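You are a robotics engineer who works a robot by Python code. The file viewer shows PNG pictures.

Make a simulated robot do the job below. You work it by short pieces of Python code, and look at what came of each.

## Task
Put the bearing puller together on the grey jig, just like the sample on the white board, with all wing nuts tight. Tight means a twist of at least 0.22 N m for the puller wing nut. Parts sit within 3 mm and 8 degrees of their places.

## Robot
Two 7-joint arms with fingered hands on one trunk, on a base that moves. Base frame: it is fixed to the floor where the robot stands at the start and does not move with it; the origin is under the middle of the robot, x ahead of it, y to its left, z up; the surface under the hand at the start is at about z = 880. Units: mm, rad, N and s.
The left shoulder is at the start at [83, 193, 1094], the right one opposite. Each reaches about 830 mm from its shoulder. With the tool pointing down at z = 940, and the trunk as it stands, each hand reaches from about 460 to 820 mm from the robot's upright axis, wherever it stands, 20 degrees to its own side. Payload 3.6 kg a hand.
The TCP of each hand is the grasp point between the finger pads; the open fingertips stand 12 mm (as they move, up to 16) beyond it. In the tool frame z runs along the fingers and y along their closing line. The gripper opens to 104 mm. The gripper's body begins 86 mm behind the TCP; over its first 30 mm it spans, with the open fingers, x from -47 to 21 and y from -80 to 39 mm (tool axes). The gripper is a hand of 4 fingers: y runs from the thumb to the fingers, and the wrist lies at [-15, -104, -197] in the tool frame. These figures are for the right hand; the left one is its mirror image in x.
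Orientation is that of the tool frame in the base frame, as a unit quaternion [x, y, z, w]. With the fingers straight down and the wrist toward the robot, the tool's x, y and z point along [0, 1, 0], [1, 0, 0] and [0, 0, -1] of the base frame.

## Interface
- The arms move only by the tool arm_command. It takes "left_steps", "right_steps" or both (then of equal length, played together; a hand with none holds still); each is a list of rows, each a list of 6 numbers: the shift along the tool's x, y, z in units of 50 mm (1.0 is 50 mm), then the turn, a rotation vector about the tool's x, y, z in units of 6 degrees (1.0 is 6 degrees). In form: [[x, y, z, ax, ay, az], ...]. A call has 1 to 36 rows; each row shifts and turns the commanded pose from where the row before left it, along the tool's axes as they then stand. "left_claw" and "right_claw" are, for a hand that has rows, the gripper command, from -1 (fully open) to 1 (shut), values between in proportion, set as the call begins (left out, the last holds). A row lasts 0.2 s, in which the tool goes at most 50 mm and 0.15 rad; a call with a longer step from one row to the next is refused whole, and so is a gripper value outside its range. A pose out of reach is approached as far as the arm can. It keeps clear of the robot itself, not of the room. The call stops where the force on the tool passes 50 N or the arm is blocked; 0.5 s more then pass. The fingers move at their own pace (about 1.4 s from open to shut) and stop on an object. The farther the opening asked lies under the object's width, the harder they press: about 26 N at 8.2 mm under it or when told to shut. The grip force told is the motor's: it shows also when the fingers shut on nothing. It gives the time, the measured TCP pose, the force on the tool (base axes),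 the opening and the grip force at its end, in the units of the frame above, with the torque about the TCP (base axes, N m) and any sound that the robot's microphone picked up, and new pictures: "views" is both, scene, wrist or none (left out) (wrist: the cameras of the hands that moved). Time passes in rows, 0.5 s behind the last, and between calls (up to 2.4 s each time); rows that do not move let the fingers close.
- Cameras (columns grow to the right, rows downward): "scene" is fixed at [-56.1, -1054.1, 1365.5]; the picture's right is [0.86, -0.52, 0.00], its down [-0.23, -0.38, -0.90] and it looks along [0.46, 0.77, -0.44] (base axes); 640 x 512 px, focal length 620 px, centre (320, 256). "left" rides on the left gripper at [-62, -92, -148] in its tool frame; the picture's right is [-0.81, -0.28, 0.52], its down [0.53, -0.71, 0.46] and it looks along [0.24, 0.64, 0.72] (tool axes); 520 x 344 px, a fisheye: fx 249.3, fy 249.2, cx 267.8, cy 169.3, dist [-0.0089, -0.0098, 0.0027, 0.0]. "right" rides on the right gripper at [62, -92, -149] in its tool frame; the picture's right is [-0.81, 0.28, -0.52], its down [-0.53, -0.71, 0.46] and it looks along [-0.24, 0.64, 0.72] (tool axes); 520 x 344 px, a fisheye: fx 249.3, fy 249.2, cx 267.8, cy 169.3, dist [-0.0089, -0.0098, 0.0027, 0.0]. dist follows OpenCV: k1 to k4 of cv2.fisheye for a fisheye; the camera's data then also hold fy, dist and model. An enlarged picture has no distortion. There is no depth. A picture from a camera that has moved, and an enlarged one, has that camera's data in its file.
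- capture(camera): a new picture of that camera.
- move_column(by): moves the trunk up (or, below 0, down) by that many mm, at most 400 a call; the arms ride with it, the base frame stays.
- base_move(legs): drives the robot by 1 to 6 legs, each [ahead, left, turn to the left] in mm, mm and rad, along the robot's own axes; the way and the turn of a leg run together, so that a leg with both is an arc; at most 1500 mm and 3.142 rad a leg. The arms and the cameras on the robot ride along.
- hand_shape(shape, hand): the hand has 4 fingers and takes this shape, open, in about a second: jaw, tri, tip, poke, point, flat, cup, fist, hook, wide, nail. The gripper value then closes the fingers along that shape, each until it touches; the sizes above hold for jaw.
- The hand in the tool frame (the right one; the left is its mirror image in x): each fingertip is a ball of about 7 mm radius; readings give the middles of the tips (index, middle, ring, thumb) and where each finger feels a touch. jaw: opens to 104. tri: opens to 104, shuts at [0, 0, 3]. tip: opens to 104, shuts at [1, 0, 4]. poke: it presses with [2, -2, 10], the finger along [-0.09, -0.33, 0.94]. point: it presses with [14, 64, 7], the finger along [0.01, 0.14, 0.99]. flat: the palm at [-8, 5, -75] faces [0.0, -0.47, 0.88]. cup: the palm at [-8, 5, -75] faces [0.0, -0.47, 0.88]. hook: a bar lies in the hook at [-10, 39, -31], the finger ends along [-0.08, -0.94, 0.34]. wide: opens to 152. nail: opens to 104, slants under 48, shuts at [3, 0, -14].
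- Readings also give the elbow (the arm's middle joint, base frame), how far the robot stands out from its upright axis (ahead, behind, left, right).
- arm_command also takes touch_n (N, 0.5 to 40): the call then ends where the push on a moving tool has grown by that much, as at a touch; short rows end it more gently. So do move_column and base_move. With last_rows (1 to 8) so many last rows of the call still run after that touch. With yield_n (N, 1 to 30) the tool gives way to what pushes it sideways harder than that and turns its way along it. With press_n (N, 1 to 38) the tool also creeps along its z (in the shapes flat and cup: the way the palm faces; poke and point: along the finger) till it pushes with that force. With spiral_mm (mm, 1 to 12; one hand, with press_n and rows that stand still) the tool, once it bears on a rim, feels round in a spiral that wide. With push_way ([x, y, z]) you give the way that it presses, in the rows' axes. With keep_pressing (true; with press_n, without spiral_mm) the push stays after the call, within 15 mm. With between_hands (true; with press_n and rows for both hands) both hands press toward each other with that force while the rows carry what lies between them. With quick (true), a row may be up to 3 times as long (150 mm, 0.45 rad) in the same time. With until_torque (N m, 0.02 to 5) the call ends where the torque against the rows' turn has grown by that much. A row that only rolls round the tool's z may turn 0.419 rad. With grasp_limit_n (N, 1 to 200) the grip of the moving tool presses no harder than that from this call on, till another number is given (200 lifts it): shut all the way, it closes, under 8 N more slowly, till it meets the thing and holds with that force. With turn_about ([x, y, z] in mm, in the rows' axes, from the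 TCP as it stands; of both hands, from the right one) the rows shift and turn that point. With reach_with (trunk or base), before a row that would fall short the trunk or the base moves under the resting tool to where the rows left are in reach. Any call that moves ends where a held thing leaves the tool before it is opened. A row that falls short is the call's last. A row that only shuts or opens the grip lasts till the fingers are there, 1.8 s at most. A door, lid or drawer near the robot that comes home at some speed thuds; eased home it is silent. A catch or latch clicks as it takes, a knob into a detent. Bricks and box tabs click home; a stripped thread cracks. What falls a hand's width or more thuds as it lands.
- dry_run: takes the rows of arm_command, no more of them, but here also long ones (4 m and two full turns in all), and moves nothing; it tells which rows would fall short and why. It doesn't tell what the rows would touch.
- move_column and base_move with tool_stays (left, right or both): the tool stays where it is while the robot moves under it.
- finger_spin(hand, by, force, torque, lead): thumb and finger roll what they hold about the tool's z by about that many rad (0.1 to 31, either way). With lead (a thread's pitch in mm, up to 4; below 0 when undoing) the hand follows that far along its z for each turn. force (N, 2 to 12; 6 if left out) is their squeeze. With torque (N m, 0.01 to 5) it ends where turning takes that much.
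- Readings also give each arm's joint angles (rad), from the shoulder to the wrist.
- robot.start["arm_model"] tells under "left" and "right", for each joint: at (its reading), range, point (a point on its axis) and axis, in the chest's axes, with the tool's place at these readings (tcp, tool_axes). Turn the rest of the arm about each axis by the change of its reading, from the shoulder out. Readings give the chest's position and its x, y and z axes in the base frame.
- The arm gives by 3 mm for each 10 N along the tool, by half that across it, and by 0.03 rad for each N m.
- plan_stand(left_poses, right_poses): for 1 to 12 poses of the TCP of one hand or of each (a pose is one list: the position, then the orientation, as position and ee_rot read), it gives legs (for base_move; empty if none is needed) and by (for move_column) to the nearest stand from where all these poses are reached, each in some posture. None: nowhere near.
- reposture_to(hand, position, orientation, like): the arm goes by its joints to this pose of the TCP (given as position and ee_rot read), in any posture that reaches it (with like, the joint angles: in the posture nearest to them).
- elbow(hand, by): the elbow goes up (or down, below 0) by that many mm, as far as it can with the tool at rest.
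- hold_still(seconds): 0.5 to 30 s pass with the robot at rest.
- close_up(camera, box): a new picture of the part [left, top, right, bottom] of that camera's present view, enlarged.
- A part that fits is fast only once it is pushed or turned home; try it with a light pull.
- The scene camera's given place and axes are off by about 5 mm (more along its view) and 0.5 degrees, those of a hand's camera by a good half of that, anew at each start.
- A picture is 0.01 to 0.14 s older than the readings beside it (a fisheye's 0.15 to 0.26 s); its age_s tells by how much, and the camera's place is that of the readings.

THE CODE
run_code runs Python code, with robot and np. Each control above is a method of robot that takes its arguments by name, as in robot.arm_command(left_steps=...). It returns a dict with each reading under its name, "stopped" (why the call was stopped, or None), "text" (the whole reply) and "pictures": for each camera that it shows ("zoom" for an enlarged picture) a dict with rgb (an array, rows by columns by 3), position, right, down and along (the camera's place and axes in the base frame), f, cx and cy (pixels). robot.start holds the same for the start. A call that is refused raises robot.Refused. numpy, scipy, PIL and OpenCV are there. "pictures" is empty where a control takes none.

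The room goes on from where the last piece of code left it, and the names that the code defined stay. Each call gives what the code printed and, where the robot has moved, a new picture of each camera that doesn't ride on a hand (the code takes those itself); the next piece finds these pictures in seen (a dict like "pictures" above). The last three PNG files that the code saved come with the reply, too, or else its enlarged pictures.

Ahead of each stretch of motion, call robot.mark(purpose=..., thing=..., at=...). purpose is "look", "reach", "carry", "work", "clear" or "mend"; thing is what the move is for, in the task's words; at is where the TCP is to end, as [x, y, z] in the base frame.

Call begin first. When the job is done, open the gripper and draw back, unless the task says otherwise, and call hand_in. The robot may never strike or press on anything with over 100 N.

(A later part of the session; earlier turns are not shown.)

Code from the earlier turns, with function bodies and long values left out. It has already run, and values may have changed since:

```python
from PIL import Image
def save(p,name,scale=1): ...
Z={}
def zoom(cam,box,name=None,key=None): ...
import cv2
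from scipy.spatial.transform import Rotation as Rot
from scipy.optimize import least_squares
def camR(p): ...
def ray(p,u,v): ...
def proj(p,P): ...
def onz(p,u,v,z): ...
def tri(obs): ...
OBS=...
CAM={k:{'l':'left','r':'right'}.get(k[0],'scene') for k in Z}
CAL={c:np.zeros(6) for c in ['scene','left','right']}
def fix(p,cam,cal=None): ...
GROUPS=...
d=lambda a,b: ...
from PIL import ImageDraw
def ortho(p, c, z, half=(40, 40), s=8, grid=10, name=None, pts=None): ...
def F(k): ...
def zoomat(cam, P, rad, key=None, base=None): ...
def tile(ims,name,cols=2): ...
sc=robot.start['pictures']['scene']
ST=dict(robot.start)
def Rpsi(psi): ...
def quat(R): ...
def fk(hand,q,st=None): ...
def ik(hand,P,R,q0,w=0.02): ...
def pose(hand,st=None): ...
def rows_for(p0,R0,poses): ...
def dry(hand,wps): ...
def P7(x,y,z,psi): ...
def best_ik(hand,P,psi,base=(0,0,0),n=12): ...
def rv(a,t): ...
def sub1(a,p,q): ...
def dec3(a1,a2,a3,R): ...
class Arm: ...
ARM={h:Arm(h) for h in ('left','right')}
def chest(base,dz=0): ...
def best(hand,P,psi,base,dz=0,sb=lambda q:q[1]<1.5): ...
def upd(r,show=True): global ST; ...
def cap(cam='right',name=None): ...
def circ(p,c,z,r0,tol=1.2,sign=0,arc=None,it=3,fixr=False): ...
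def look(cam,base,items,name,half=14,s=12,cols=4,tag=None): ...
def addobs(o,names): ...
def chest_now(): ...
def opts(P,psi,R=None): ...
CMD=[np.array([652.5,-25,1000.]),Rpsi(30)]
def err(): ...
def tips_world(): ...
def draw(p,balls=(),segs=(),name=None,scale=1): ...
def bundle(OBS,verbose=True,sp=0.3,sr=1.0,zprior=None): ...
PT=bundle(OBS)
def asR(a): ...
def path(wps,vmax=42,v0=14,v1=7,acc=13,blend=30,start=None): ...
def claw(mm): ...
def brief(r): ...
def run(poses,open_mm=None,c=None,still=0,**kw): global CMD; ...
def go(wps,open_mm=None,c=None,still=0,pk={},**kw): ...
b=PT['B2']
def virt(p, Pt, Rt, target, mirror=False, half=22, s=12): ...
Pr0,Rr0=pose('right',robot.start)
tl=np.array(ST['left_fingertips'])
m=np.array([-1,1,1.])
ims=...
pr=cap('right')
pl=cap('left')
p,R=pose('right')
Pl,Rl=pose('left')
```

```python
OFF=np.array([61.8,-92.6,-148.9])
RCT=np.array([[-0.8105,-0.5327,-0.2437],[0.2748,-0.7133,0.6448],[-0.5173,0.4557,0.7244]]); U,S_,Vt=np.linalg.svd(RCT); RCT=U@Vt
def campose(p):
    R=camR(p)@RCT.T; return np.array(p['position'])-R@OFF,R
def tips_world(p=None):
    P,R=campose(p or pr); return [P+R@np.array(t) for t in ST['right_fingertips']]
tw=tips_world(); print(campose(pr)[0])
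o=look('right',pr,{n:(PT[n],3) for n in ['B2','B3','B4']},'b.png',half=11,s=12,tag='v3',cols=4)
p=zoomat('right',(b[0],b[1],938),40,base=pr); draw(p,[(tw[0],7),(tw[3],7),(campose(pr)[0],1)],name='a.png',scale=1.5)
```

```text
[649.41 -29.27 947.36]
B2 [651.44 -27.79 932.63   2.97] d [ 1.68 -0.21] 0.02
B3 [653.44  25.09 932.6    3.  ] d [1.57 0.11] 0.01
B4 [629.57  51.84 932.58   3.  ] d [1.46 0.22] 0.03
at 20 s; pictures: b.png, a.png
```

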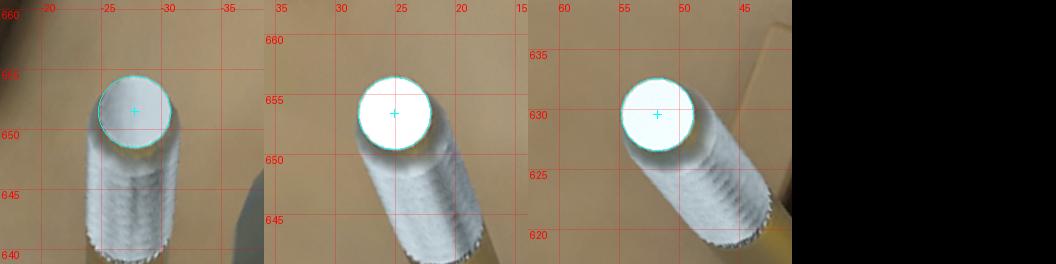

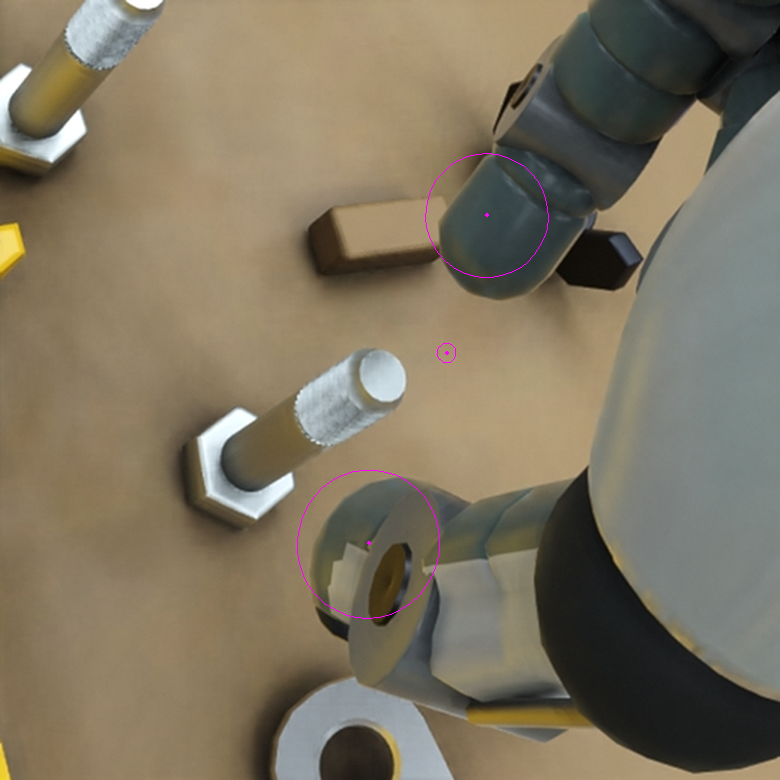

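```python
addobs(o,['B2','B3','B4'])
# tool-frame sightings: (tool point, direction in the given camera's frame, sigma mm)
def camdir(p,u,v):
    d=np.array([(u-p['cx'])/p['f'],(v-p['cy'])/p['f'],1.]); return d/np.linalg.norm(d)
TOOLOBS=[(np.array(ST['right_fingertips'][0]),camdir(p,(499+.5)/1.5-.5,(238+.5)/1.5-.5),1.2),(np.array(ST['right_fingertips'][3]),camdir(p,(384+.5)/1.5-.5,(552+.5)/1.5-.5),1.2)]
def tooldev(c,X,d):
    o_=OFF+RCT@c[:3]; R_=RCT@Rot.from_rotvec(c[3:]*1e-3).as_matrix(); v=R_.T@(X-o_); return (v-d*(v@d))[:2]
def shift(c,X):
    o_=OFF+RCT@c[:3]; R_=RCT@Rot.from_rotvec(c[3:]*1e-3).as_matrix(); v=R_.T@(X-o_); v0=RCT.T@(X-OFF); return (v/v[2]-v0/v0[2])[:2]*v0[2]
def bundle(OBS,verbose=True,sp=0.5,sr=1.3,zprior=None):
    names=list(OBS); cams=['scene','left','right']
    keys=sorted({k for n in names for k,u,v in OBS[n]})
    stn={k:(CAM[k],)+tuple(float(t) for t in np.round(Z[k]['position'],0)) for k in keys}; sts=sorted({s for s in stn.values() if s[0]!='scene'})
    n0=18+6*len(sts); grp={}
    for i,n in enumerate(names):
        for k,u,v in OBS[n]: grp.setdefault(stn[k],[]).append((i,(u-Z[k]['cx'])/Z[k]['f'],(v-Z[k]['cy'])/Z[k]['f'],Z[k]['f'],k))
    G={s:(np.array([x[0] for x in g]),np.array([x[1:3] for x in g]),np.array([min(x[3],2000) for x in g]),np.array(Z[g[0][4]]['position'],float),camR(Z[g[0][4]])) for s,g in grp.items()}
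    X0=np.concatenate([CAL[c] for c in cams]+[np.zeros(6*len(sts))]+[tri([(fix(Z[k],CAM[k]),u,v) for k,u,v in OBS[n]])[0] for n in names])
    def res(x):
        cal={c:x[6*i:6*i+6] for i,c in enumerate(cams)}; ds={s:x[18+6*i:24+6*i] for i,s in enumerate(sts)}
        PP=x[n0:].reshape(-1,3); P=dict(zip(names,PP)); out=[]
        for s,(ix,xy,f,o_,R_) in G.items():
            c=cal[s[0]]+ds.get(s,0); v=(PP[ix]-o_-R_@c[:3])@(R_@Rot.from_rotvec(c[3:]*1e-3).as_matrix())
            out+=list(((v[:,:2]/v[:,2:]-xy)*f[:,None]/0.8).ravel())
        for g in GROUPS:
            zs=np.array([P[n][2] for n in g if n in P])
            if len(zs)>1: out+=list((zs-zs.mean())/0.15)
        out+=list(cal['scene']/[5,5,8,8.7,8.7,8.7])
        for c in cams[1:]: out+=list(cal[c]/[2.5,2.5,3.5,5,5,5])
        for s in sts: out+=list(ds[s]/([sp]*3+[sr]*3))
        for a,b_,L in [('H2','H3',66),('C1','C2',66),('H1','H4',120),('H1','H2',64),('H3','H4',64),('LAa','LAb',64)]: out.append((np.linalg.norm(P[a]-P[b_])-L)/0.3)
        for n,(z,s) in (zprior or {}).items(): out.append((P[n][2]-z)/s)
        for X,d,s in TOOLOBS: out+=list(tooldev(cal['right'],X,d)/s)
        Xt=np.array([5,-60,-10.]); out+=list((shift(cal['right'],Xt)-shift(cal['left']*[-1,1,1,1,-1,-1],Xt)-[2.75,0.3])/1.2)
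        return np.array(out)
    s=least_squares(res,X0,loss='soft_l1')
    x=s.x; cov=np.linalg.inv(s.jac.T@s.jac); sd=np.sqrt(np.diag(cov))
    for i,c in enumerate(cams):
        CAL[c]=x[6*i:6*i+6]; print(c,CAL[c],sd[6*i:6*i+6])
    P={n:x[n0+3*i:n0+3+3*i] for i,n in enumerate(names)}
    if verbose:
        for i,s_ in enumerate(sts): print(s_,x[18+6*i:24+6*i])
        for i,n in enumerate(names): print(n,P[n],sd[n0+3*i:n0+3+3*i])
    return P
PT=bundle(OBS)
c,e=circ(F('v3B2'),PT['B2'],PT['B2'][2],3); P_,R_=campose(pr); print('bolt in tool',R_.T@(c[:3]-P_), 'cmd',CMD[0],'campose',P_)
```

```text
scene [ 0.31 -3.03  3.26 -3.62 -6.49  1.71] [2.56 2.45 2.61 1.55 1.81 1.67]
left [ 0.05 -0.18  0.07  5.28 -0.53 -1.94] [1.05 1.03 1.99 2.39 2.59 2.34]
right [-3.08 -1.54 -2.28  1.77  2.43 -2.46] [0.82 0.9  2.04 2.11 2.06 1.95]
('left', 440.0, 5.0, 1231.0) [ 0.01 -0.13  0.06  0.4  -0.04 -0.14]
('right', 277.0, -281.0, 1263.0) [-0.05 -0.12 -0.1   1.08  0.45  0.25]
('right', 425.0, -88.0, 1264.0) [ 0.11  0.46 -0.22 -1.41  0.11 -0.51]
('right', 538.0, -23.0, 1096.0) [-0.63  0.18  0.01 -0.24 -0.52  0.19]
('right', 540.0, -19.0, 1149.0) [ 0.26 -0.41  0.23  0.32  0.07 -0.1 ]
B1 [795.65  58.02 933.56] [1.87 1.03 2.09]
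B2 [649.48 -25.21 933.58] [1.56 0.76 2.09]
B3 [651.43  27.31 933.54] [1.56 0.8  2.09]
B4 [627.66  53.83 933.54] [1.52 0.81 2.09]
W1 [ 501.1  -124.19  894.68] [1.4  0.7  2.09]
W2 [ 701.62 -201.47  894.67] [1.7 0.9 2.1]
W3 [ 810.36 -278.73  894.62] [1.97 1.09 2.1 ]
W4 [883.13 -10.77 894.68] [2.01 1.13 2.1 ]
JA [ 483.06 -174.89  906.92] [1.42 0.72 2.07]
JB [576.83 -84.44 906.93] [1.47 0.71 2.07]
C1 [ 766.01 -119.62  907.03] [1.8  0.95 2.12]
C2 [ 831.96 -115.44  907.06] [1.83 1.05 2.11]
LAa [ 679.01 -250.91  896.95] [1.72 0.92 2.11]
LAb [ 734.5  -282.78  896.97] [1.77 0.99 2.11]
LBa [638.9  -61.86 900.5 ] [1.6  0.82 2.15]
LBb [ 628.01 -124.36  903.37] [1.58 0.8  2.12]
LCa [570.76  62.73 902.54] [1.53 0.9  2.22]
LCb [538.26   7.35 902.39] [1.45 0.77 2.19]
LDa [731.23 103.03 897.4 ] [1.87 1.13 2.26]
LDb [732.91  39.01 897.17] [1.81 0.99 2.24]
H1 [ 408.32 -298.35  900.04] [1.43 0.84 2.06]
H2 [ 452.46 -344.69  900.01] [1.49 0.86 2.06]
H3 [ 428.56 -406.17  900.02] [1.54 0.9  2.06]
H4 [ 364.74 -410.13  900.01] [1.53 0.9  2.07]
P1 [ 365.88 -266.86  914.37] [1.39 0.84 2.06]
P2 [ 355.74 -292.99  914.36] [1.4  0.86 2.05]
P3 [ 322.15 -378.3   914.35] [1.47 0.95 2.06]
P4 [ 312.09 -404.32  914.32] [1.49 0.98 2.06]
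bolt in tool [ 2.78  2.72 13.79] cmd [649.77 -27.58 946.  ] campose [649.41 -29.27 947.36]
at 20 s; pictures: none, as the robot has not moved
```

```python
r=go([((651.0,-24.2,924.7),30)],pk=dict(vmax=12,v0=8,v1=5,acc=5))
r=run([],c=1,still=2,grasp_limit_n=10)
def view(P=None,rad=35,name='a.png',scale=1.5,segs=()):
    global pr
    pr=cap('right'); tw=tips_world(); P_,R_=campose(pr)
    p=zoomat('right',P_+R_@np.array([0,0,12]) if P is None else P,rad,base=pr); draw(p,[(tw[0],7),(tw[3],7)],segs,name=name,scale=scale); return p
p=view()
```

```text
t 20.7 pos [650.7 -24.2 923.9] psi 30.15 err [-0.3  0.  -0.8] [ 3.5 -2.   2.7] F [0.3, 0.0, -1.1] T [-0.03, 0.03, 0.02] open 31.6 grip 0.0 stop None
  tips [[0.7, 22.4, 4.0], [-9.2, -4.0, -47.0], [-24.4, -7.7, -55.3], [-0.6, -24.1, 2.8]] q [1.887, 1.361, -1.171, 2.072, 1.253, -1.161, 0.572]
   right joints allow a turn about the tool's z of : [2.618, -3.316]
t 22.8 pos [650.6 -24.1 924.1] psi 30.15 err [-0.4  0.1 -0.6] [ 3.5 -2.   2.7] F [0.4, 0.1, 0.1] T [-0.02, 0.01, -0.03] open 0.5 grip 4.8 stop None
  tips [[2.6, 5.2, 5.4], [-9.1, -4.1, -53.7], [-24.8, -6.6, -62.9], [0.3, -11.9, 2.7]] q [1.887, 1.361, -1.171, 2.072, 1.255, -1.161, 0.572]
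   left_mean force : [0.15, -0.12, 0.02]
   right_mean force : [0.22, -0.09, 0.05]
   right_touch : [[-0.3, 1.4, 4.7], None, None, [-1.5, -6.4, 3.3]]
   right joints allow a turn about the tool's z of : [2.618, -3.316]
at 23 s; pictures: scene, a.png
```

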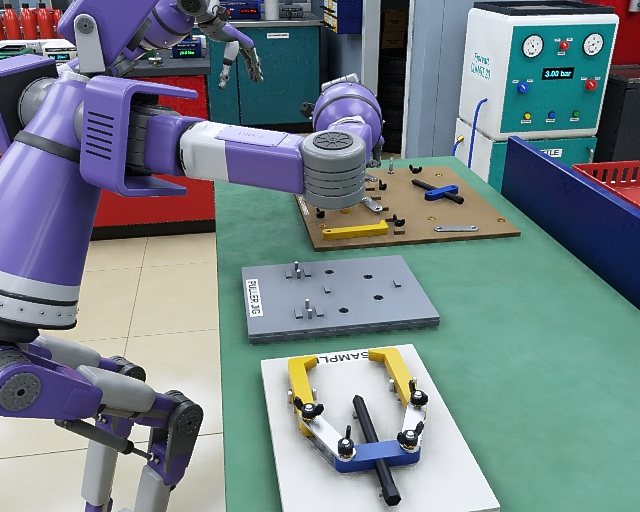

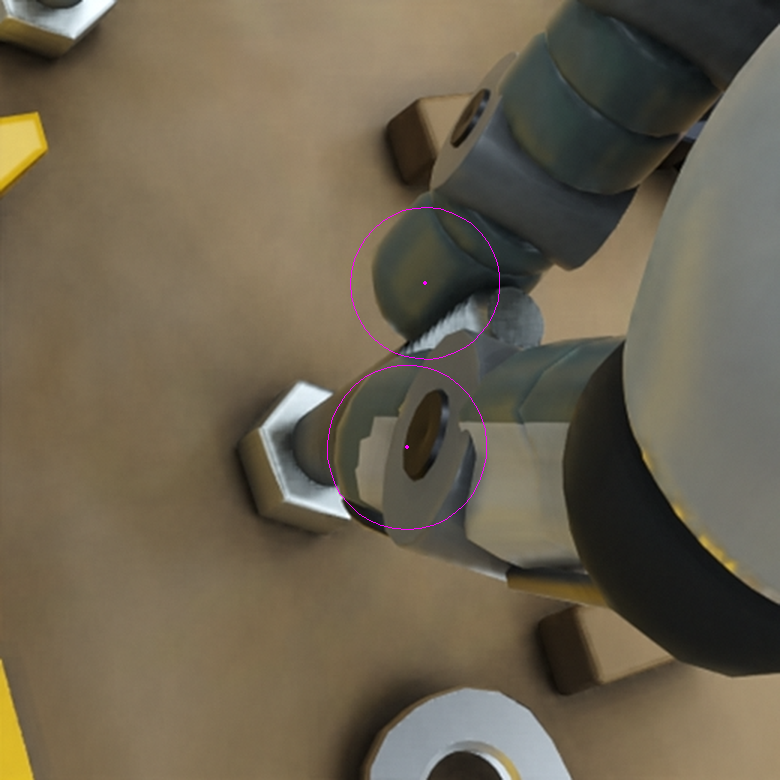

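```python
ZB=PT['W1'][2]-1.7; print('board',ZB)
def ring(c,R,r,n=40,a0=0): 
    th=a0+np.linspace(0,2*np.pi,n+1); return np.array(c)+r*(np.outer(np.cos(th),R[:,0])+np.outer(np.sin(th),R[:,1]))
def boltsegs(base,R):
    a=R[:,2]; s=[ring(base,R,7.5,6),ring(base+5.3*a,R,7.5,6),ring(base+5.3*a,R,4),ring(base+40.5*a,R,3)]
    s+=[[u,v] for u,v in zip(s[0],s[1])]; return s
Rb=rv([0,0,1],np.radians(2.4))
p=view(P=np.array([650,-25,912.]),rad=24,segs=boltsegs(np.array([PT['B2'][0],PT['B2'][1],ZB]),Rb),scale=2)
print(campose(pr)[0])
```

```text
board 892.9762577336952
[649.93 -24.55 924.91]
at 23 s; pictures: a.png
```

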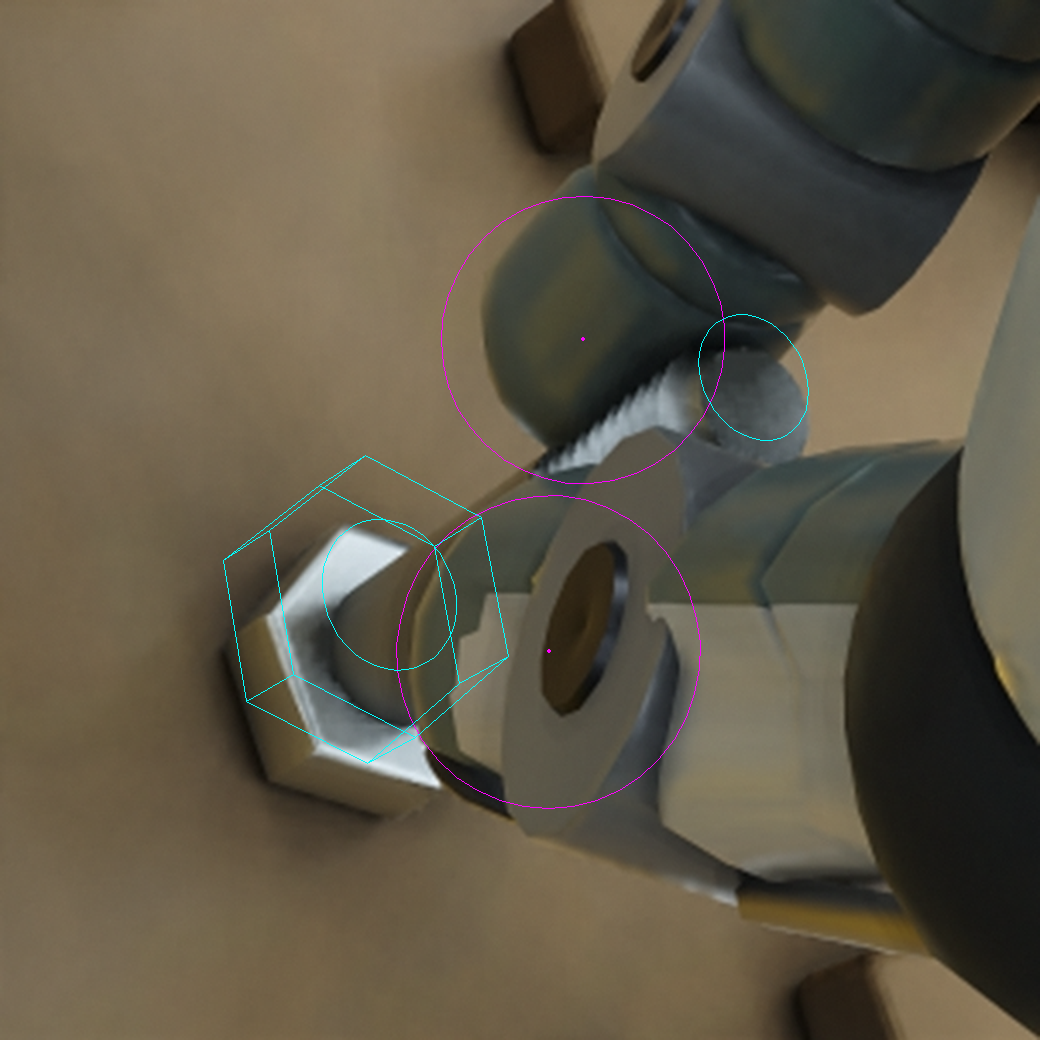

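```python
def boltpts(base,R): return ring(base+5.3*R[:,2],R,7.5,6)[:6], ring(base,R,7.5,6)[:6], base+40.5*R[:,2]
def fitbolt(obs,base0,yaw0,zs=0.3):
    # obs: (pic, kind 't' top corner / 'b' bottom corner / 'tip', u, v)
    def mk(x): return np.array(x[:3]),Rot.from_rotvec([x[3],x[4],0]).as_matrix()@rv([0,0,1],x[5])
    def res(x):
        t,b_,tip=boltpts(*mk(x)); out=[]
        for p,k,u,v in obs:
            C_={'t':t,'b':b_,'tip':tip[None]}[k]; e=proj(p,C_)-[u,v]; e=e[np.linalg.norm(e,axis=1).argmin()]
            out+=list(e*np.linalg.norm(C_[0]-p['position'])/p['f']/0.2)
        return out+[(x[2]-base0[2])/zs,x[3]/0.2,x[4]/0.2]
    s=least_squares(res,list(base0)+[0,0,np.radians(yaw0)]); print('base',s.x[:3],'tilt',np.degrees(s.x[3:5]),'yaw %.1f'%np.degrees(s.x[5]),'rms %.2f'%(0.2*np.sqrt(np.mean(s.fun**2))))
    return mk(s.x)
def S2(p,k,u,v,s=2): return (p,k,(u+.5)/s-.5,(v+.5)/s-.5)
bb,Rb=fitbolt([S2(p,'t',343,526),S2(p,'t',267,612),S2(p,'t',313,750),S2(p,'t',440,787),S2(p,'b',224,650),S2(p,'b',270,782),S2(p,'b',392,820),S2(p,'tip',752,408)],(647,-26.5,ZB),12)
draw(p,segs=boltsegs(bb,Rb),name='a.png',scale=1.5)
P_,R_=campose(pr); HB=(R_.T@(bb-P_),R_.T@Rb); print(HB)
```

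```text
base [647.68 -27.98 892.82] tilt [-2.46  1.25] yaw 12.0 rms 0.17
(array([-1.86, -3.79, 32.07]), array([[-0.31,  0.95,  0.03],
       [ 0.95,  0.31,  0.04],
       [ 0.03,  0.04, -1.  ]]))
at 23 s; pictures: a.png
```

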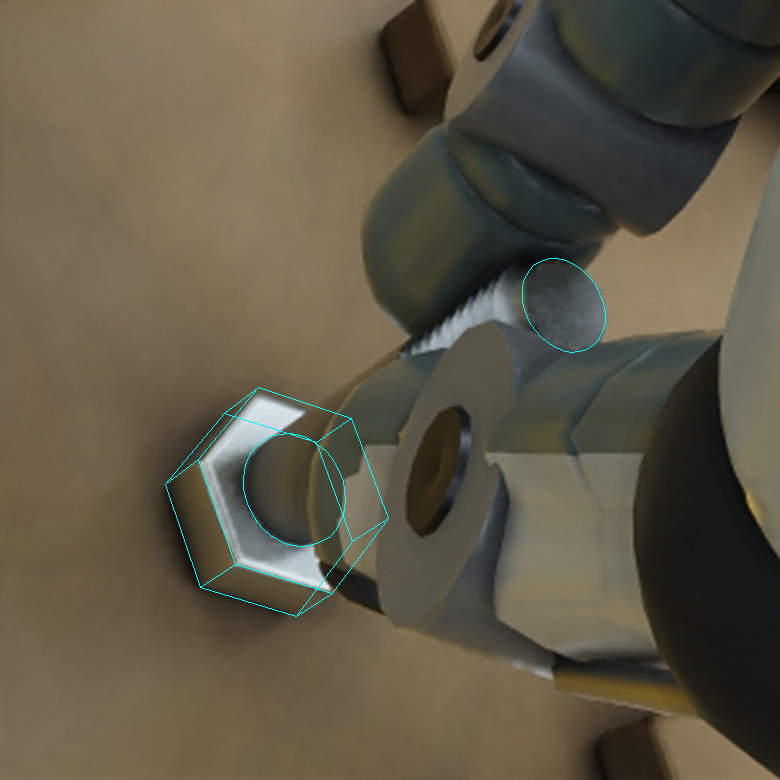

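```python
HEXA=8.5
def tool_for(H,base,Rb):
    R=Rb@H[1].T; return np.array(base)-R@H[0],R
def dryp(poses):
    r=robot.dry_run(right_steps=rows_for(CMD[0],CMD[1],poses)); t=r['text'].split('\n')[0]; print('dry:',len(poses),t); return t.startswith('every')
h=PT['H1']; Pt,Rt=tool_for(HB,h+[0,0,8],rv([0,0,1],np.radians(HEXA)))
pp=path([(CMD[0]+[0,0,50],CMD[1]),((Pt[0],Pt[1],CMD[0][2]+50),Rt),(Pt,Rt)])
if dryp(pp):
    robot.mark(purpose='carry',thing='bolt',at=(Pt-[0,0,13]).tolist())
    r=run(pp,still=1)
    p=view(P=h+[0,0,15],rad=28,scale=2)
    ps=zoomat('scene',h+[0,0,20],35,base=sc); save(ps,'b.png',1.5); print(campose(pr)[0])
```

```text
dry: 14 every row is in reach
t 26.4 pos [ 409.7 -296.9  942.7] psi 26.36 err [-0.29 -0.49  2.42] [ 4.3  2.5 -2.3] F [-0.7, 0.1, -0.9] T [0.03, 0.03, -0.02] open 0.0 grip 10.1 stop stopped in row 15 (right hand): the held thing left the tool; the commanded pose is now the measured one
  tips [[2.1, 0.7, 3.2], [-9.0, -2.2, -59.4], [-25.2, -3.7, -65.0], [-0.4, -7.0, 1.4]] q [2.667, 2.557, -1.44, 2.241, 1.792, -1.548, -0.38]
   right joints allow a turn about the tool's z of : [0.175, -2.967]
   stopped in row 15 (right hand) : the held thing left the tool; the commanded pose is now the measured one
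[ 409.98 -296.06  942.81]
at 26 s; pictures: scene, a.png, b.png
```

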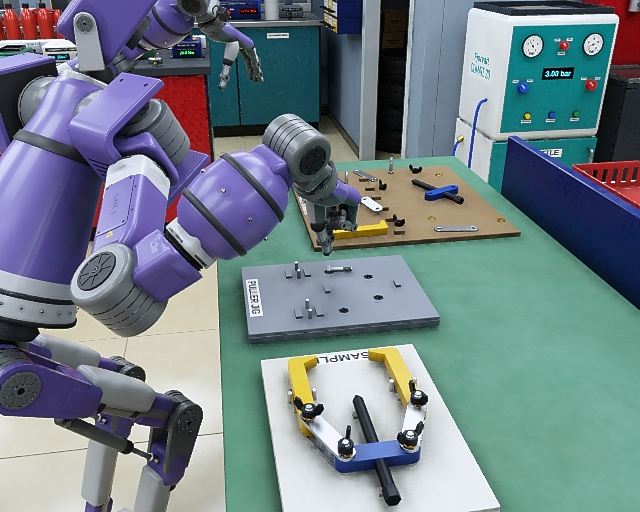

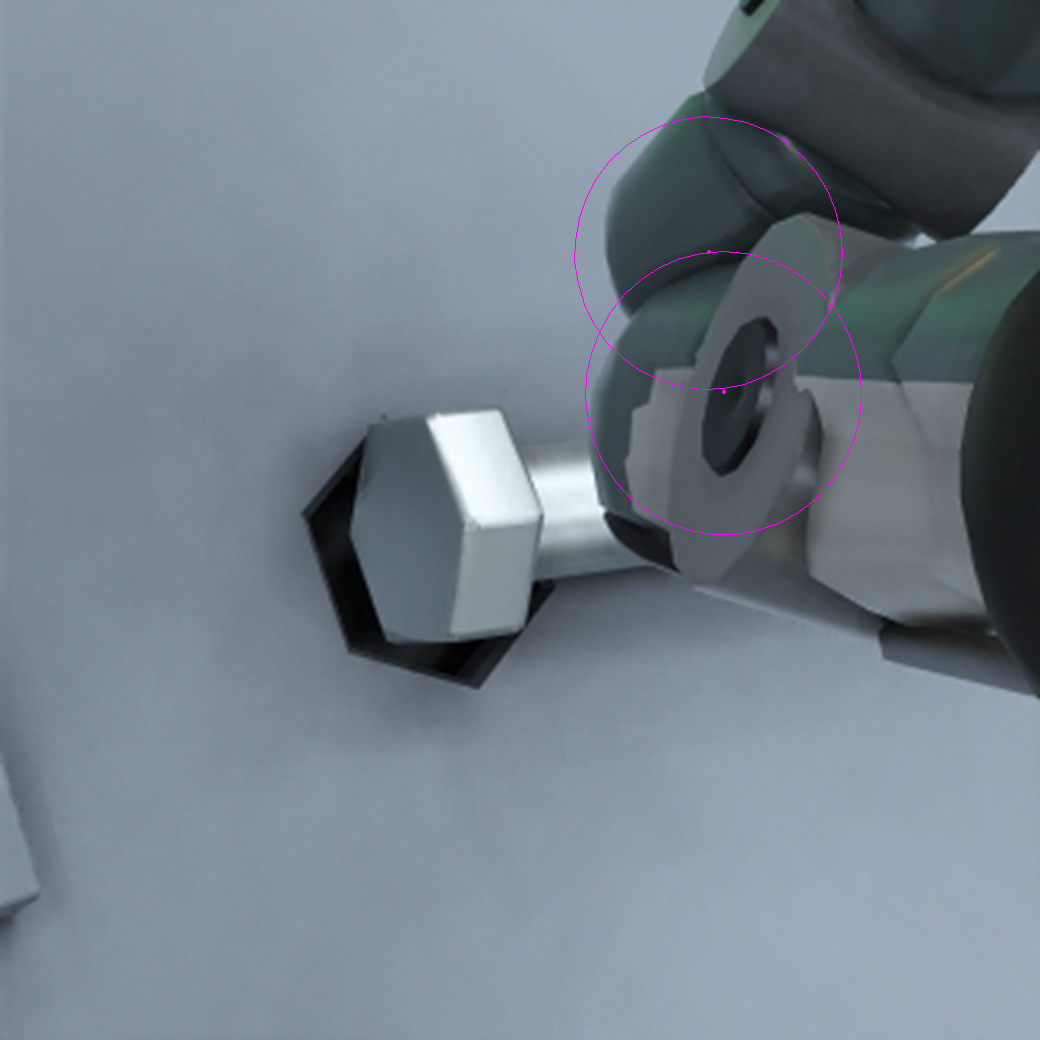

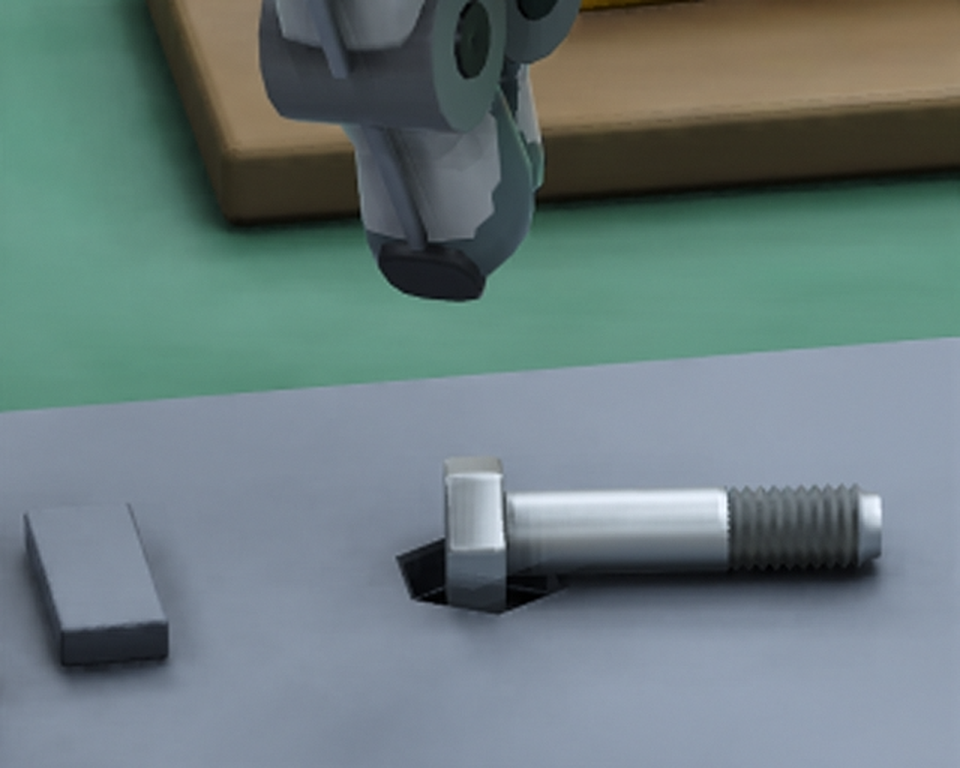

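```python
Pm,Rm=pose('right'); CMD=[Pm,Rm]
def fitbolt2(obs,base0,R0,pri=None):
    def mk(x): return np.array(x[:3]),Rot.from_rotvec(x[3:]).as_matrix()@R0
    def res(x):
        t,b_,tip=boltpts(*mk(x)); out=[]
        for p,k,u,v in obs:
            C_={'t':t,'b':b_,'tip':tip[None]}[k]; e=proj(p,C_)-[u,v]; e=e[np.linalg.norm(e,axis=1).argmin()]
            out+=list(e*np.linalg.norm(C_[0]-p['position'])/p['f']/0.2)
        return out+list((x[:3]-base0)/(pri or 10))+list(x[3:]/0.5)
    s=least_squares(res,list(base0)+[0,0,0],loss='soft_l1'); b_,R=mk(s.x); print('base',b_,'axis',R[:,2],'vertex',R[:,0],'rms %.2f'%(0.2*np.sqrt(np.mean(s.fun**2))))
    return b_,R
ax=np.array([0.857,-0.515,0]); R0=np.array([[0,0,1.],np.cross(ax,[0,0,1]),ax]).T; R0=Rot.from_matrix(R0).as_matrix()
ob=[S2(p,'b',*q) for q in [(372,425),(430,415),(465,522),(452,635),(388,642),(352,535)]]+[S2(p,'t',*q) for q in [(500,411),(541,516),(526,627)]]
ob+=[S2(ps,'tip',879,528,1.5)]
bb,Rb=fitbolt2(ob,np.array([406,-297,904.5]),R0@rv([0,0,1],0.3))
hexs=lambda c:[ring(c,rv([0,0,1],np.radians(HEXA)),8.35,6)]
draw(p,segs=boltsegs(bb,Rb)+hexs(PT['H1']),name='a.png',scale=1.5); draw(ps,segs=boltsegs(bb,Rb)+hexs(PT['H1']),name='b.png',scale=1.5)
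print(ST['right_elbow'])
```

```text
base [ 407.6  -296.24  903.43] axis [ 0.86 -0.51  0.01] vertex [-0.13 -0.21  0.97] rms 0.49
[79.0, -329.4, 977.4]
at 26 s; pictures: a.png, b.png
```

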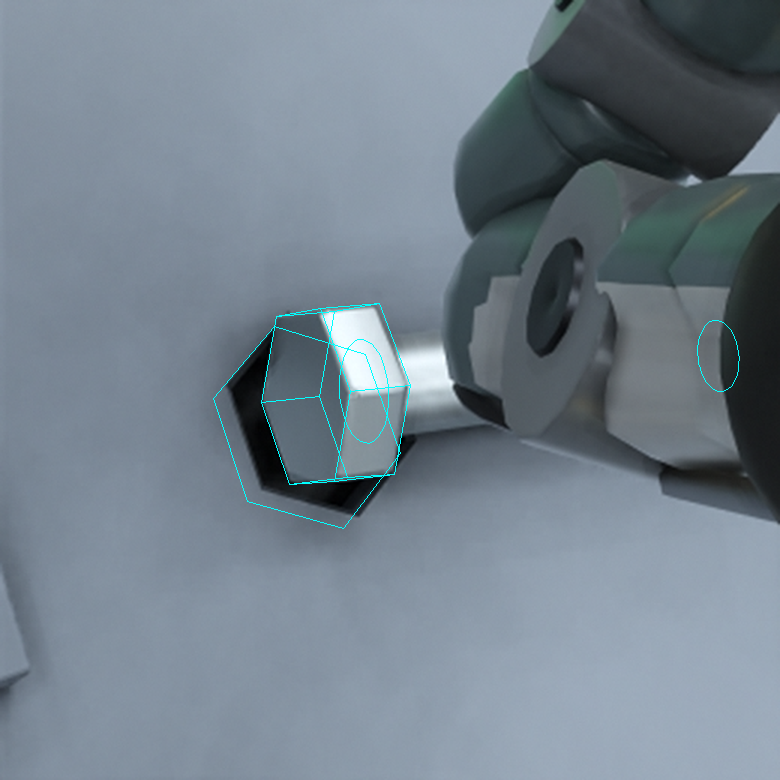

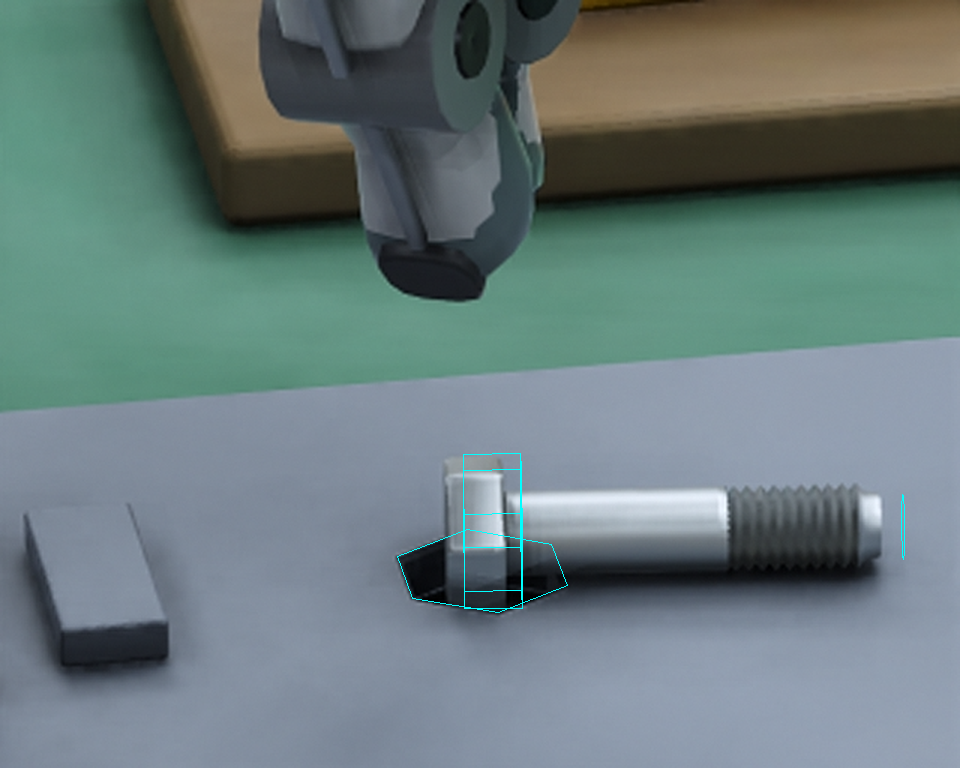

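```python
ax=np.array([np.cos(np.radians(-30.8)),np.sin(np.radians(-30.8)),0]); yd=np.array([-ax[1],ax[0],0])
def lean(psi,t):  # t>0: the hand's body leans to the tool's +x
    return Rpsi(psi)@rv([0,1,0],-np.radians(t))
print(lean(59.2,-40)[:,2], ax)
G=np.array([431.9,-310.9,906.5])
def allopts(P,R,zmin=960):
    return [x for x in ARM['right'].solve(P,R,*chest_now()) if x[1][5]<0 and x[0]>0 and x[2][2]>zmin]
for x in allopts(G,lean(59.2,-40)): print('pick',round(x[0],2),x[1],x[2].round())
for hn in ['H1','H2','H3','H4']:
    for psi in (-36,24,84,144):
        o_=allopts(PT[hn]+[0,0,25],lean(psi,50))
        if o_:
            x=max(o_,key=lambda x:x[0]); print(hn,psi,len(o_),round(x[0],2),x[1],x[2].round())
```

```text
[-0.55  0.33 -0.77] [ 0.86 -0.51  0.  ]
pick 0.02 [ 2.54  0.7   1.87  1.42 -2.18 -1.99 -2.4 ] [ 483. -209. 1170.]
pick 0.02 [-0.6   2.44 -1.27  1.42 -2.18 -1.99 -2.4 ] [ 483. -209. 1170.]
pick 0.11 [ 2.68  0.73  1.92  1.42 -2.28 -1.89 -2.32] [ 468. -222. 1193.]
pick 0.11 [-0.46  2.41 -1.22  1.42 -2.28 -1.89 -2.32] [ 468. -222. 1193.]
pick 0.15 [ 2.82  0.77  1.96  1.42 -2.39 -1.81 -2.24] [ 450. -237. 1212.]
pick 0.2 [-0.32  2.37 -1.18  1.42 -2.39 -1.81 -2.24] [ 450. -237. 1212.]
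pick 0.0 [ 2.96  0.81  1.99  1.42 -2.5  -1.73 -2.15] [ 429. -254. 1226.]
pick 0.24 [-0.18  2.33 -1.15  1.42 -2.5  -1.73 -2.15] [ 429. -254. 1226.]
pick 0.25 [-0.03  2.28 -1.13  1.42 -2.61 -1.67 -2.05] [ 407. -271. 1236.]
pick 0.13 [ 0.12  2.23 -1.11  1.42 -2.73 -1.61 -1.94] [ 383. -289. 1241.]
pick 0.0 [ 0.29  2.18 -1.11  1.42 -2.86 -1.57 -1.83] [ 358. -306. 1241.]
pick 0.09 [ 1.37  1.98 -1.37  1.42  2.77 -1.6  -1.25] [ 252. -374. 1166.]
pick 0.21 [ 1.64  1.97 -1.49  1.42  2.65 -1.65 -1.14] [ 238. -381. 1140.]
pick 0.29 [ 1.93  1.97 -1.62  1.42  2.53 -1.71 -1.04] [ 229. -384. 1112.]
pick 0.22 [-0.93  1.16  1.4   1.42  2.42 -1.79 -0.95] [ 223. -385. 1082.]
pick 0.22 [ 2.21  1.98 -1.74  1.42  2.42 -1.79 -0.95] [ 223. -385. 1082.]
pick 0.14 [-0.67  1.14  1.3   1.42  2.31 -1.87 -0.86] [ 222. -383. 1052.]
pick 0.14 [ 2.47  2.   -1.85  1.42  2.31 -1.87 -0.86] [ 222. -383. 1052.]
pick 0.05 [-0.43  1.11  1.21  1.42  2.21 -1.96 -0.78] [ 225. -377. 1022.]
pick 0.05 [ 2.71  2.04 -1.93  1.42  2.21 -1.96 -0.78] [ 225. -377. 1022.]
H1 84 13 0.29 [-0.84  0.31  1.5   2.22  2.34 -1.08 -2.24] [ -13. -285. 1045.]
H1 144 13 0.21 [ 0.04  2.35 -1.39  1.66 -2.65 -1.76  1.93] [ 395. -263. 1261.]
H2 -36 12 0.07 [ 2.47 -0.32  1.96  2.45 -0.5  -0.29 -2.29] [ 462.   96. 1179.]
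H2 84 16 0.51 [-0.5   0.49  1.55  2.    2.1  -1.34 -2.06] [  55. -313.  968.]
H2 144 5 0.14 [ 0.17  2.19 -1.3   1.32 -2.73 -1.86  2.19] [ 369. -303. 1235.]
H3 -36 17 0.1 [ 1.9  -0.15  1.54  2.41 -0.85 -0.85 -1.75] [ 491.   48. 1018.]
H3 24 10 0.06 [ 2.48  0.56  1.66  2.46 -0.79 -1.91  2.88] [ 499. -170. 1171.]
H3 84 14 0.55 [-0.6   0.53  1.59  1.75  2.23 -1.42 -2.27] [  53. -324.  996.]
H4 24 11 0.04 [ 2.91  0.77  1.41  2.47 -1.09 -1.83  2.52] [ 430. -245. 1237.]
H4 84 13 0.43 [-0.72  0.38  1.61  1.76  2.34 -1.48 -2.4 ] [   9. -299. 1018.]
H4 144 2 0.01 [ 1.51  2.12 -1.72  1.14  2.79 -2.    2.64] [ 200. -375. 1172.]
at 26 s; pictures: none, as the robot has not moved
```

```python
def dryw(wps,show=True):
    r=robot.dry_run(right_steps=rows_for(CMD[0],CMD[1],[(np.array(w[0],float),asR(w[1])) for w in wps])); t=r['text'].split('\n')[0]
    if show: print(t[:330])
    return t.startswith('every')
Rp=lean(59.2,-40)
for hn in ['H1','H2','H3','H4']:
    for psi in (84,):
        o_=[x for x in allopts(PT[hn]+[0,0,25],lean(psi,50)) if x[1][0]>0.8 and x[1][2]<0]
        for x in o_: print(hn,psi,round(x[0],2),x[1],x[2].round())
        dryw([(G+[0,0,25],Rp),(G,Rp),(G+[0,0,50],lean(70,0)),(PT[hn]+[0,0,45],lean(psi,50)),(PT[hn]+[0,0,25],lean(psi,50))])
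```

```text
H1 84 0.0 [ 0.85  2.56 -1.83  2.22 -2.3  -1.11  2.4 ] [ 210. -279. 1328.]
right hand would fall short: row 4, 5 (row 4: joint 1, 2 at its end (1 is at the shoulder); short by 12.0 mm and 0.349 rad; another posture of the arm reaches the last pose; with reach_with the robot looks for a place from which the rows are in reach)
H2 84 0.11 [ 0.8   2.46 -1.72  2.   -2.27 -1.16  2.53] [ 236. -297. 1310.]
H2 84 0.09 [ 0.98  2.48 -1.73  2.   -2.41 -1.05  2.65] [ 197. -306. 1301.]
H2 84 0.06 [ 1.16  2.5  -1.74  2.   -2.57 -0.96  2.79] [ 159. -314. 1286.]
H2 84 0.04 [ 1.33  2.53 -1.73  2.   -2.76 -0.89  2.96] [ 125. -320. 1264.]
right hand would fall short: row 4, 5 (row 4: joint 1, 2 at its end (1 is at the shoulder); short by 6.0 mm and 0.14 rad; another posture of the arm reaches the last pose; with reach_with the robot looks for a place from which the rows are in reach)
H3 84 0.2 [ 0.82  2.36 -1.85  1.75 -2.31 -1.35  2.57] [ 240. -316. 1288.]
H3 84 0.17 [ 0.99  2.4  -1.85  1.75 -2.44 -1.25  2.67] [ 204. -321. 1283.]
H3 84 0.13 [ 1.16  2.44 -1.85  1.75 -2.59 -1.17  2.79] [ 169. -326. 1272.]
H3 84 0.07 [ 1.32  2.47 -1.83  1.75 -2.75 -1.11  2.93] [ 137. -330. 1255.]
right hand would fall short: row 5 (row 5: joint 1, 2 at its end (1 is at the shoulder); short by 17.0 mm and 0.0 rad; another posture of the arm reaches the last pose; with reach_with the robot looks for a place from which the rows are in reach)
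H4 84 0.19 [ 0.85  2.37 -2.05  1.76 -2.35 -1.47  2.45] [ 227. -317. 1288.]
H4 84 0.13 [ 1.01  2.43 -2.04  1.76 -2.47 -1.38  2.55] [ 190. -317. 1287.]
H4 84 0.07 [ 1.16  2.49 -2.02  1.76 -2.6  -1.3   2.67] [ 154. -317. 1280.]
H4 84 0.02 [ 1.3   2.55 -1.99  1.76 -2.75 -1.24  2.8 ] [ 119. -316. 1267.]
right hand would fall short: row 4, 5 (row 4: joint 1, 2, 6 at its end (1 is at the shoulder); short by 35.0 mm and 0.262 rad; another posture of the arm reaches the last pose; with reach_with the robot looks for a place from which the rows are in reach)
at 26 s; pictures: scene
```

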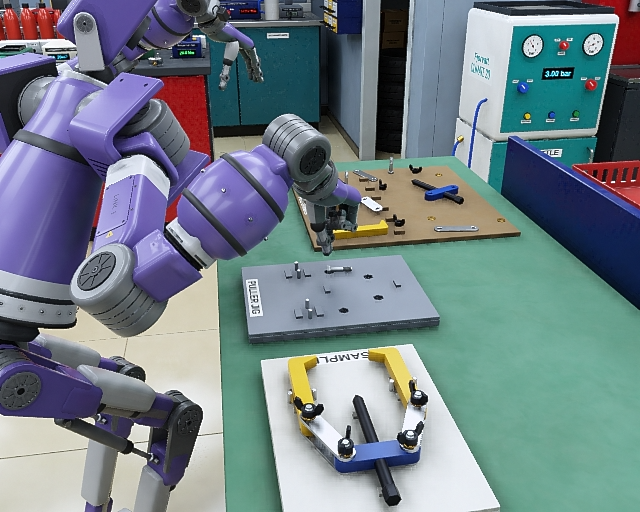

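```python
def fam(P,R,C=None):
    o_=ARM['right'].solve(P,R,*(C or chest_now()),phis=np.radians(np.arange(-180,180,6)))
    o_=[x for x in o_ if x[1][5]<0 and x[2][2]>960 and x[0]>-0.3]
    out=[]
    for f in (lambda q:q[2]<0.3 and q[0]>0.5,lambda q:q[2]>0.3 and q[0]<0.5):
        g=[x for x in o_ if f(x[1])]; out.append(max(g,key=lambda x:x[0]) if g else (-9,np.zeros(7),np.zeros(3)))
    return out
JOB={'W4':((883,-11,890),20),'B1':((796,58,925),30),'B4':((628,54,925),40),'W3':((810,-279,890),20),'W1':((501,-124,890),60),'LD':((732,71,890),1),'LC':((555,35,895),-30),'LB':((633,-93,895),-10),'LA':((707,-267,890),60),'JA':((530,-192,900),-108),'JB':((595,-25,900),-17),'C':((800,-118,900),3.6),'N2':((628,-197,900),1),'N3':((718,-20,900),-9),'N1':((522,-83,900),35),
'l2':((396,-408,900),93.6),'l1':((430,-322,900),43.5),'jA':((375,-286,912),68.5),'jB':((330,-398,912),68.5),'c':((440,-375,912),68.5)}
for hn in ['H1','H2','H3','H4']:
    for psi in (0,30,60,90,120,180): JOB[hn+'_%d'%psi]=(PT[hn]+[0,0,28],psi)
for n,(P_,psi) in JOB.items():
    a,b_=fam(P_,Rpsi(psi)); print('%-7s A %.2f'%(n,a[0]),a[1],int(a[2][2]),' B %.2f'%b_[0],b_[1],int(b_[2][2]))
```

```text
W4      A 0.73 [ 2.22  0.69 -1.79  0.77  1.69 -0.85  0.08] 1105  B 0.12 [-1.02  2.44  1.61  0.77  1.49 -0.93  0.09] 1087
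B1      A 0.89 [ 2.08  0.85 -1.36  1.34  1.29 -1.1   0.34] 1083  B 0.28 [-0.87  2.28  1.47  1.34  1.43 -0.97  0.37] 1117
B4      A 0.42 [ 2.38  1.2  -1.75  2.1   1.29 -1.03  0.65] 1120  B 0.42 [-0.11  2.15  0.58  2.1   1.41 -0.66  0.76] 1218
W3      A 0.85 [ 2.1   1.25 -1.51  0.89  1.81 -0.97 -0.44] 1088  B 0.58 [-0.58  1.96  0.81  0.89  2.25 -0.8  -0.54] 1130
W1      A 0.18 [ 0.91  2.25 -0.84  2.33  2.63 -0.37 -1.11] 1267  B 0.18 [-0.77  1.15  1.39  2.33  1.76 -1.05 -0.41] 1065
LD      A 0.71 [ 2.19  0.87 -1.65  1.73  0.98 -1.3   1.28] 1100  B 0.29 [-0.83  2.28  1.33  1.73  1.03 -1.23  1.33] 1121
LC      A 0.16 [ 2.8   0.73 -2.3   2.35  1.27 -1.53  2.4 ] 1226  B 0.16 [-0.45  2.35  0.96  2.35  1.24 -1.62  2.37] 1201
LB      A 0.28 [ 2.63  1.44 -2.09  2.23  0.96 -1.36  1.4 ] 1111  B 0.28 [ 0.08  1.85  0.37  2.23  1.01 -1.19  1.51] 1163
LA      A 0.73 [ 2.01  1.45 -1.43  1.1   2.13 -1.26 -1.14] 1087  B 0.53 [-0.4   1.73  0.81  1.1   2.33 -1.17 -1.21] 1115
JA      A -0.05 [ 2.9   1.35 -2.39  2.15  1.54 -2.06  2.95] 1138  B 0.06 [ 0.07  1.95  0.34  2.15  1.63 -1.87  2.95] 1188
JB      A 0.16 [ 2.64  1.18 -2.11  2.35  1.02 -1.54  1.83] 1147  B 0.16 [ 0.03  2.34  0.33  2.35  1.12 -1.1   2.08] 1269
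C       A 0.92 [ 2.04  1.17 -1.4   1.44  1.16 -1.09  0.63] 1081  B 0.54 [-0.62  2.01  1.05  1.44  1.34 -0.88  0.71] 1136
N2      A 0.39 [ 0.75  2.12 -0.58  2.13  1.21 -0.55  1.09] 1244  B 0.39 [-0.69  1.36  1.33  2.13  1.12 -1.16  0.75] 1074
N3      A 0.63 [ 2.34  1.09 -1.8   1.87  1.01 -1.32  1.38] 1118  B 0.49 [-0.64  2.08  1.13  1.87  1.05 -1.25  1.42] 1141
N1      A 0.02 [ 0.56  2.5  -0.57  2.49 -0.22 -0.11  2.32] 1332  B 0.02 [-1.03  1.3   1.62  2.49  1.31 -0.98  0.47] 1096
l2      A 0.37 [ 1.62  2.2  -1.49  1.47  2.48 -1.6  -2.14] 1174  B 0.14 [-0.93  0.96  1.58  1.47  2.14 -1.87 -1.89] 1083
l1      A 0.12 [ 2.33  2.45 -1.57  2.03  1.98 -1.3  -0.86] 1052  B 0.48 [-0.59  0.69  1.55  2.03  1.86 -1.47 -0.8 ] 1005
jA      A 0.08 [ 2.75  2.49 -1.57  2.11  1.97 -1.86 -1.02] 962  B 0.40 [-0.73  0.65  1.61  2.11  2.09 -1.6  -1.14] 1032
jB      A 0.15 [ 0.61  2.42 -1.75  1.71 -2.72 -1.32 -2.81] 1307  B 0.24 [-0.91  0.63  1.64  1.71  2.17 -1.72 -1.57] 1075
c       A 0.34 [ 2.38  2.23 -1.56  1.63  2.08 -1.66 -1.36] 1054  B 0.34 [-0.76  0.92  1.58  1.63  2.08 -1.66 -1.36] 1054
H1_0    A -0.06 [ 2.7   2.63 -1.46  2.45  1.46 -1.54  0.11] 960  B 0.07 [-1.08  0.44  1.71  2.45  1.62 -0.94  0.13] 1119
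H1_30   A 0.02 [ 2.72  2.55 -1.48  2.24  1.74 -1.61 -0.44] 963  B 0.27 [-0.85  0.56  1.69  2.24  1.92 -1.23 -0.54] 1060
H1_60   A 0.16 [ 2.75  2.4  -1.55  2.05  1.93 -1.79 -0.89] 974  B 0.41 [-0.74  0.73  1.65  2.05  2.07 -1.54 -1.  ] 1041
H1_90   A 0.31 [ 2.13  2.26 -1.46  1.91  2.26 -1.63 -1.51] 1099  B 0.27 [-0.88  0.89  1.64  1.91  2.21 -1.7  -1.46] 1075
H1_120  A 0.38 [ 1.47  2.19 -1.2   1.86  2.45 -1.6  -2.13] 1200  B 0.09 [-0.94  1.05  1.65  1.86  2.21 -1.92 -1.83] 1087
H1_180  A 0.18 [ 1.08  2.15 -0.84  2.02  2.15 -1.75 -2.82] 1235  B -0.15 [-1.21  1.21  1.83  2.02  1.98 -2.16 -2.59] 1118
H2_0    A 0.09 [ 2.72  2.48 -1.53  2.22  1.41 -1.51  0.03] 970  B 0.29 [-0.77  0.64  1.66  2.22  1.52 -1.22  0.06] 1042
H2_30   A 0.17 [ 2.75  2.39 -1.54  2.    1.69 -1.61 -0.53] 974  B 0.52 [-0.62  0.74  1.63  2.    1.8  -1.43 -0.57] 1016
H2_60   A 0.31 [ 2.56  2.25 -1.56  1.78  1.98 -1.67 -1.06] 1024  B 0.42 [-0.71  0.89  1.61  1.78  2.04 -1.59 -1.09] 1044
H2_90   A 0.44 [ 1.74  2.13 -1.34  1.62  2.42 -1.56 -1.76] 1154  B 0.21 [-0.83  1.05  1.62  1.62  2.16 -1.8  -1.56] 1073
H2_120  A 0.33 [ 1.16  2.1  -1.05  1.55  2.53 -1.65 -2.32] 1213  B 0.04 [-1.05  1.19  1.7   1.55  2.17 -1.97 -2.  ] 1101
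H2_180  A 0.06 [ 1.14  1.98 -0.82  1.74  2.02 -1.94 -2.92] 1190  B -0.25 [-1.13  1.32  1.77  1.74  1.83 -2.25 -2.79] 1104
H3_0    A 0.06 [ 2.75  2.5  -1.46  2.02  1.44 -1.57 -0.2 ] 962  B 0.49 [-0.6   0.62  1.69  2.02  1.54 -1.39 -0.19] 1004
H3_30   A 0.17 [ 2.78  2.39 -1.47  1.78  1.68 -1.73 -0.73] 971  B 0.47 [-0.68  0.72  1.68  1.78  1.87 -1.48 -0.79] 1029
H3_60   A 0.31 [ 2.37  2.26 -1.48  1.56  2.06 -1.69 -1.3 ] 1056  B 0.32 [-0.77  0.88  1.66  1.56  2.06 -1.69 -1.3 ] 1056
H3_90   A 0.36 [ 1.63  2.14 -1.37  1.4   2.48 -1.65 -2.  ] 1169  B 0.13 [-1.02  1.04  1.68  1.4   2.2  -1.85 -1.8 ] 1099
H3_120  A 0.28 [ 1.1   2.11 -1.16  1.35  2.55 -1.72 -2.55] 1217  B -0.06 [-1.09  1.17  1.72  1.35  2.1  -2.07 -2.22] 1106
H3_180  A 0.14 [ 0.54  2.33 -0.93  1.63  2.37 -1.49  2.86] 1290  B -0.20 [-1.35  1.21  1.88  1.63  1.74 -2.18 -3.06] 1131
H4_0    A -0.05 [ 0.52  2.61 -1.83  2.07 -1.97 -0.92 -2.37] 1347  B 0.45 [-0.65  0.43  1.76  2.07  1.65 -1.39 -0.32] 1007
H4_30   A 0.06 [ 0.54  2.5  -1.81  1.84 -2.29 -1.16 -2.51] 1326  B 0.42 [-0.65  0.56  1.75  1.84  1.89 -1.59 -0.86] 1014
H4_60   A 0.15 [ 2.49  2.41 -1.43  1.64  2.   -1.85 -1.31] 1025  B 0.30 [-0.85  0.71  1.69  1.64  2.12 -1.71 -1.38] 1064
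H4_90   A 0.26 [ 1.85  2.3  -1.47  1.53  2.36 -1.73 -1.98] 1150  B 0.10 [-0.98  0.86  1.67  1.53  2.18 -1.91 -1.83] 1092
H4_120  A 0.30 [ 1.3   2.25 -1.36  1.52  2.49 -1.7  -2.59] 1227  B -0.03 [-1.15  0.97  1.7   1.52  2.14 -2.03 -2.28] 1120
H4_180  A 0.15 [ 0.73  2.42 -1.13  1.82  2.28 -1.42  2.86] 1307  B -0.18 [-1.22  1.01  1.76  1.82  1.73 -2.19 -3.08] 1129
at 26 s; pictures: none, as the robot has not moved
```

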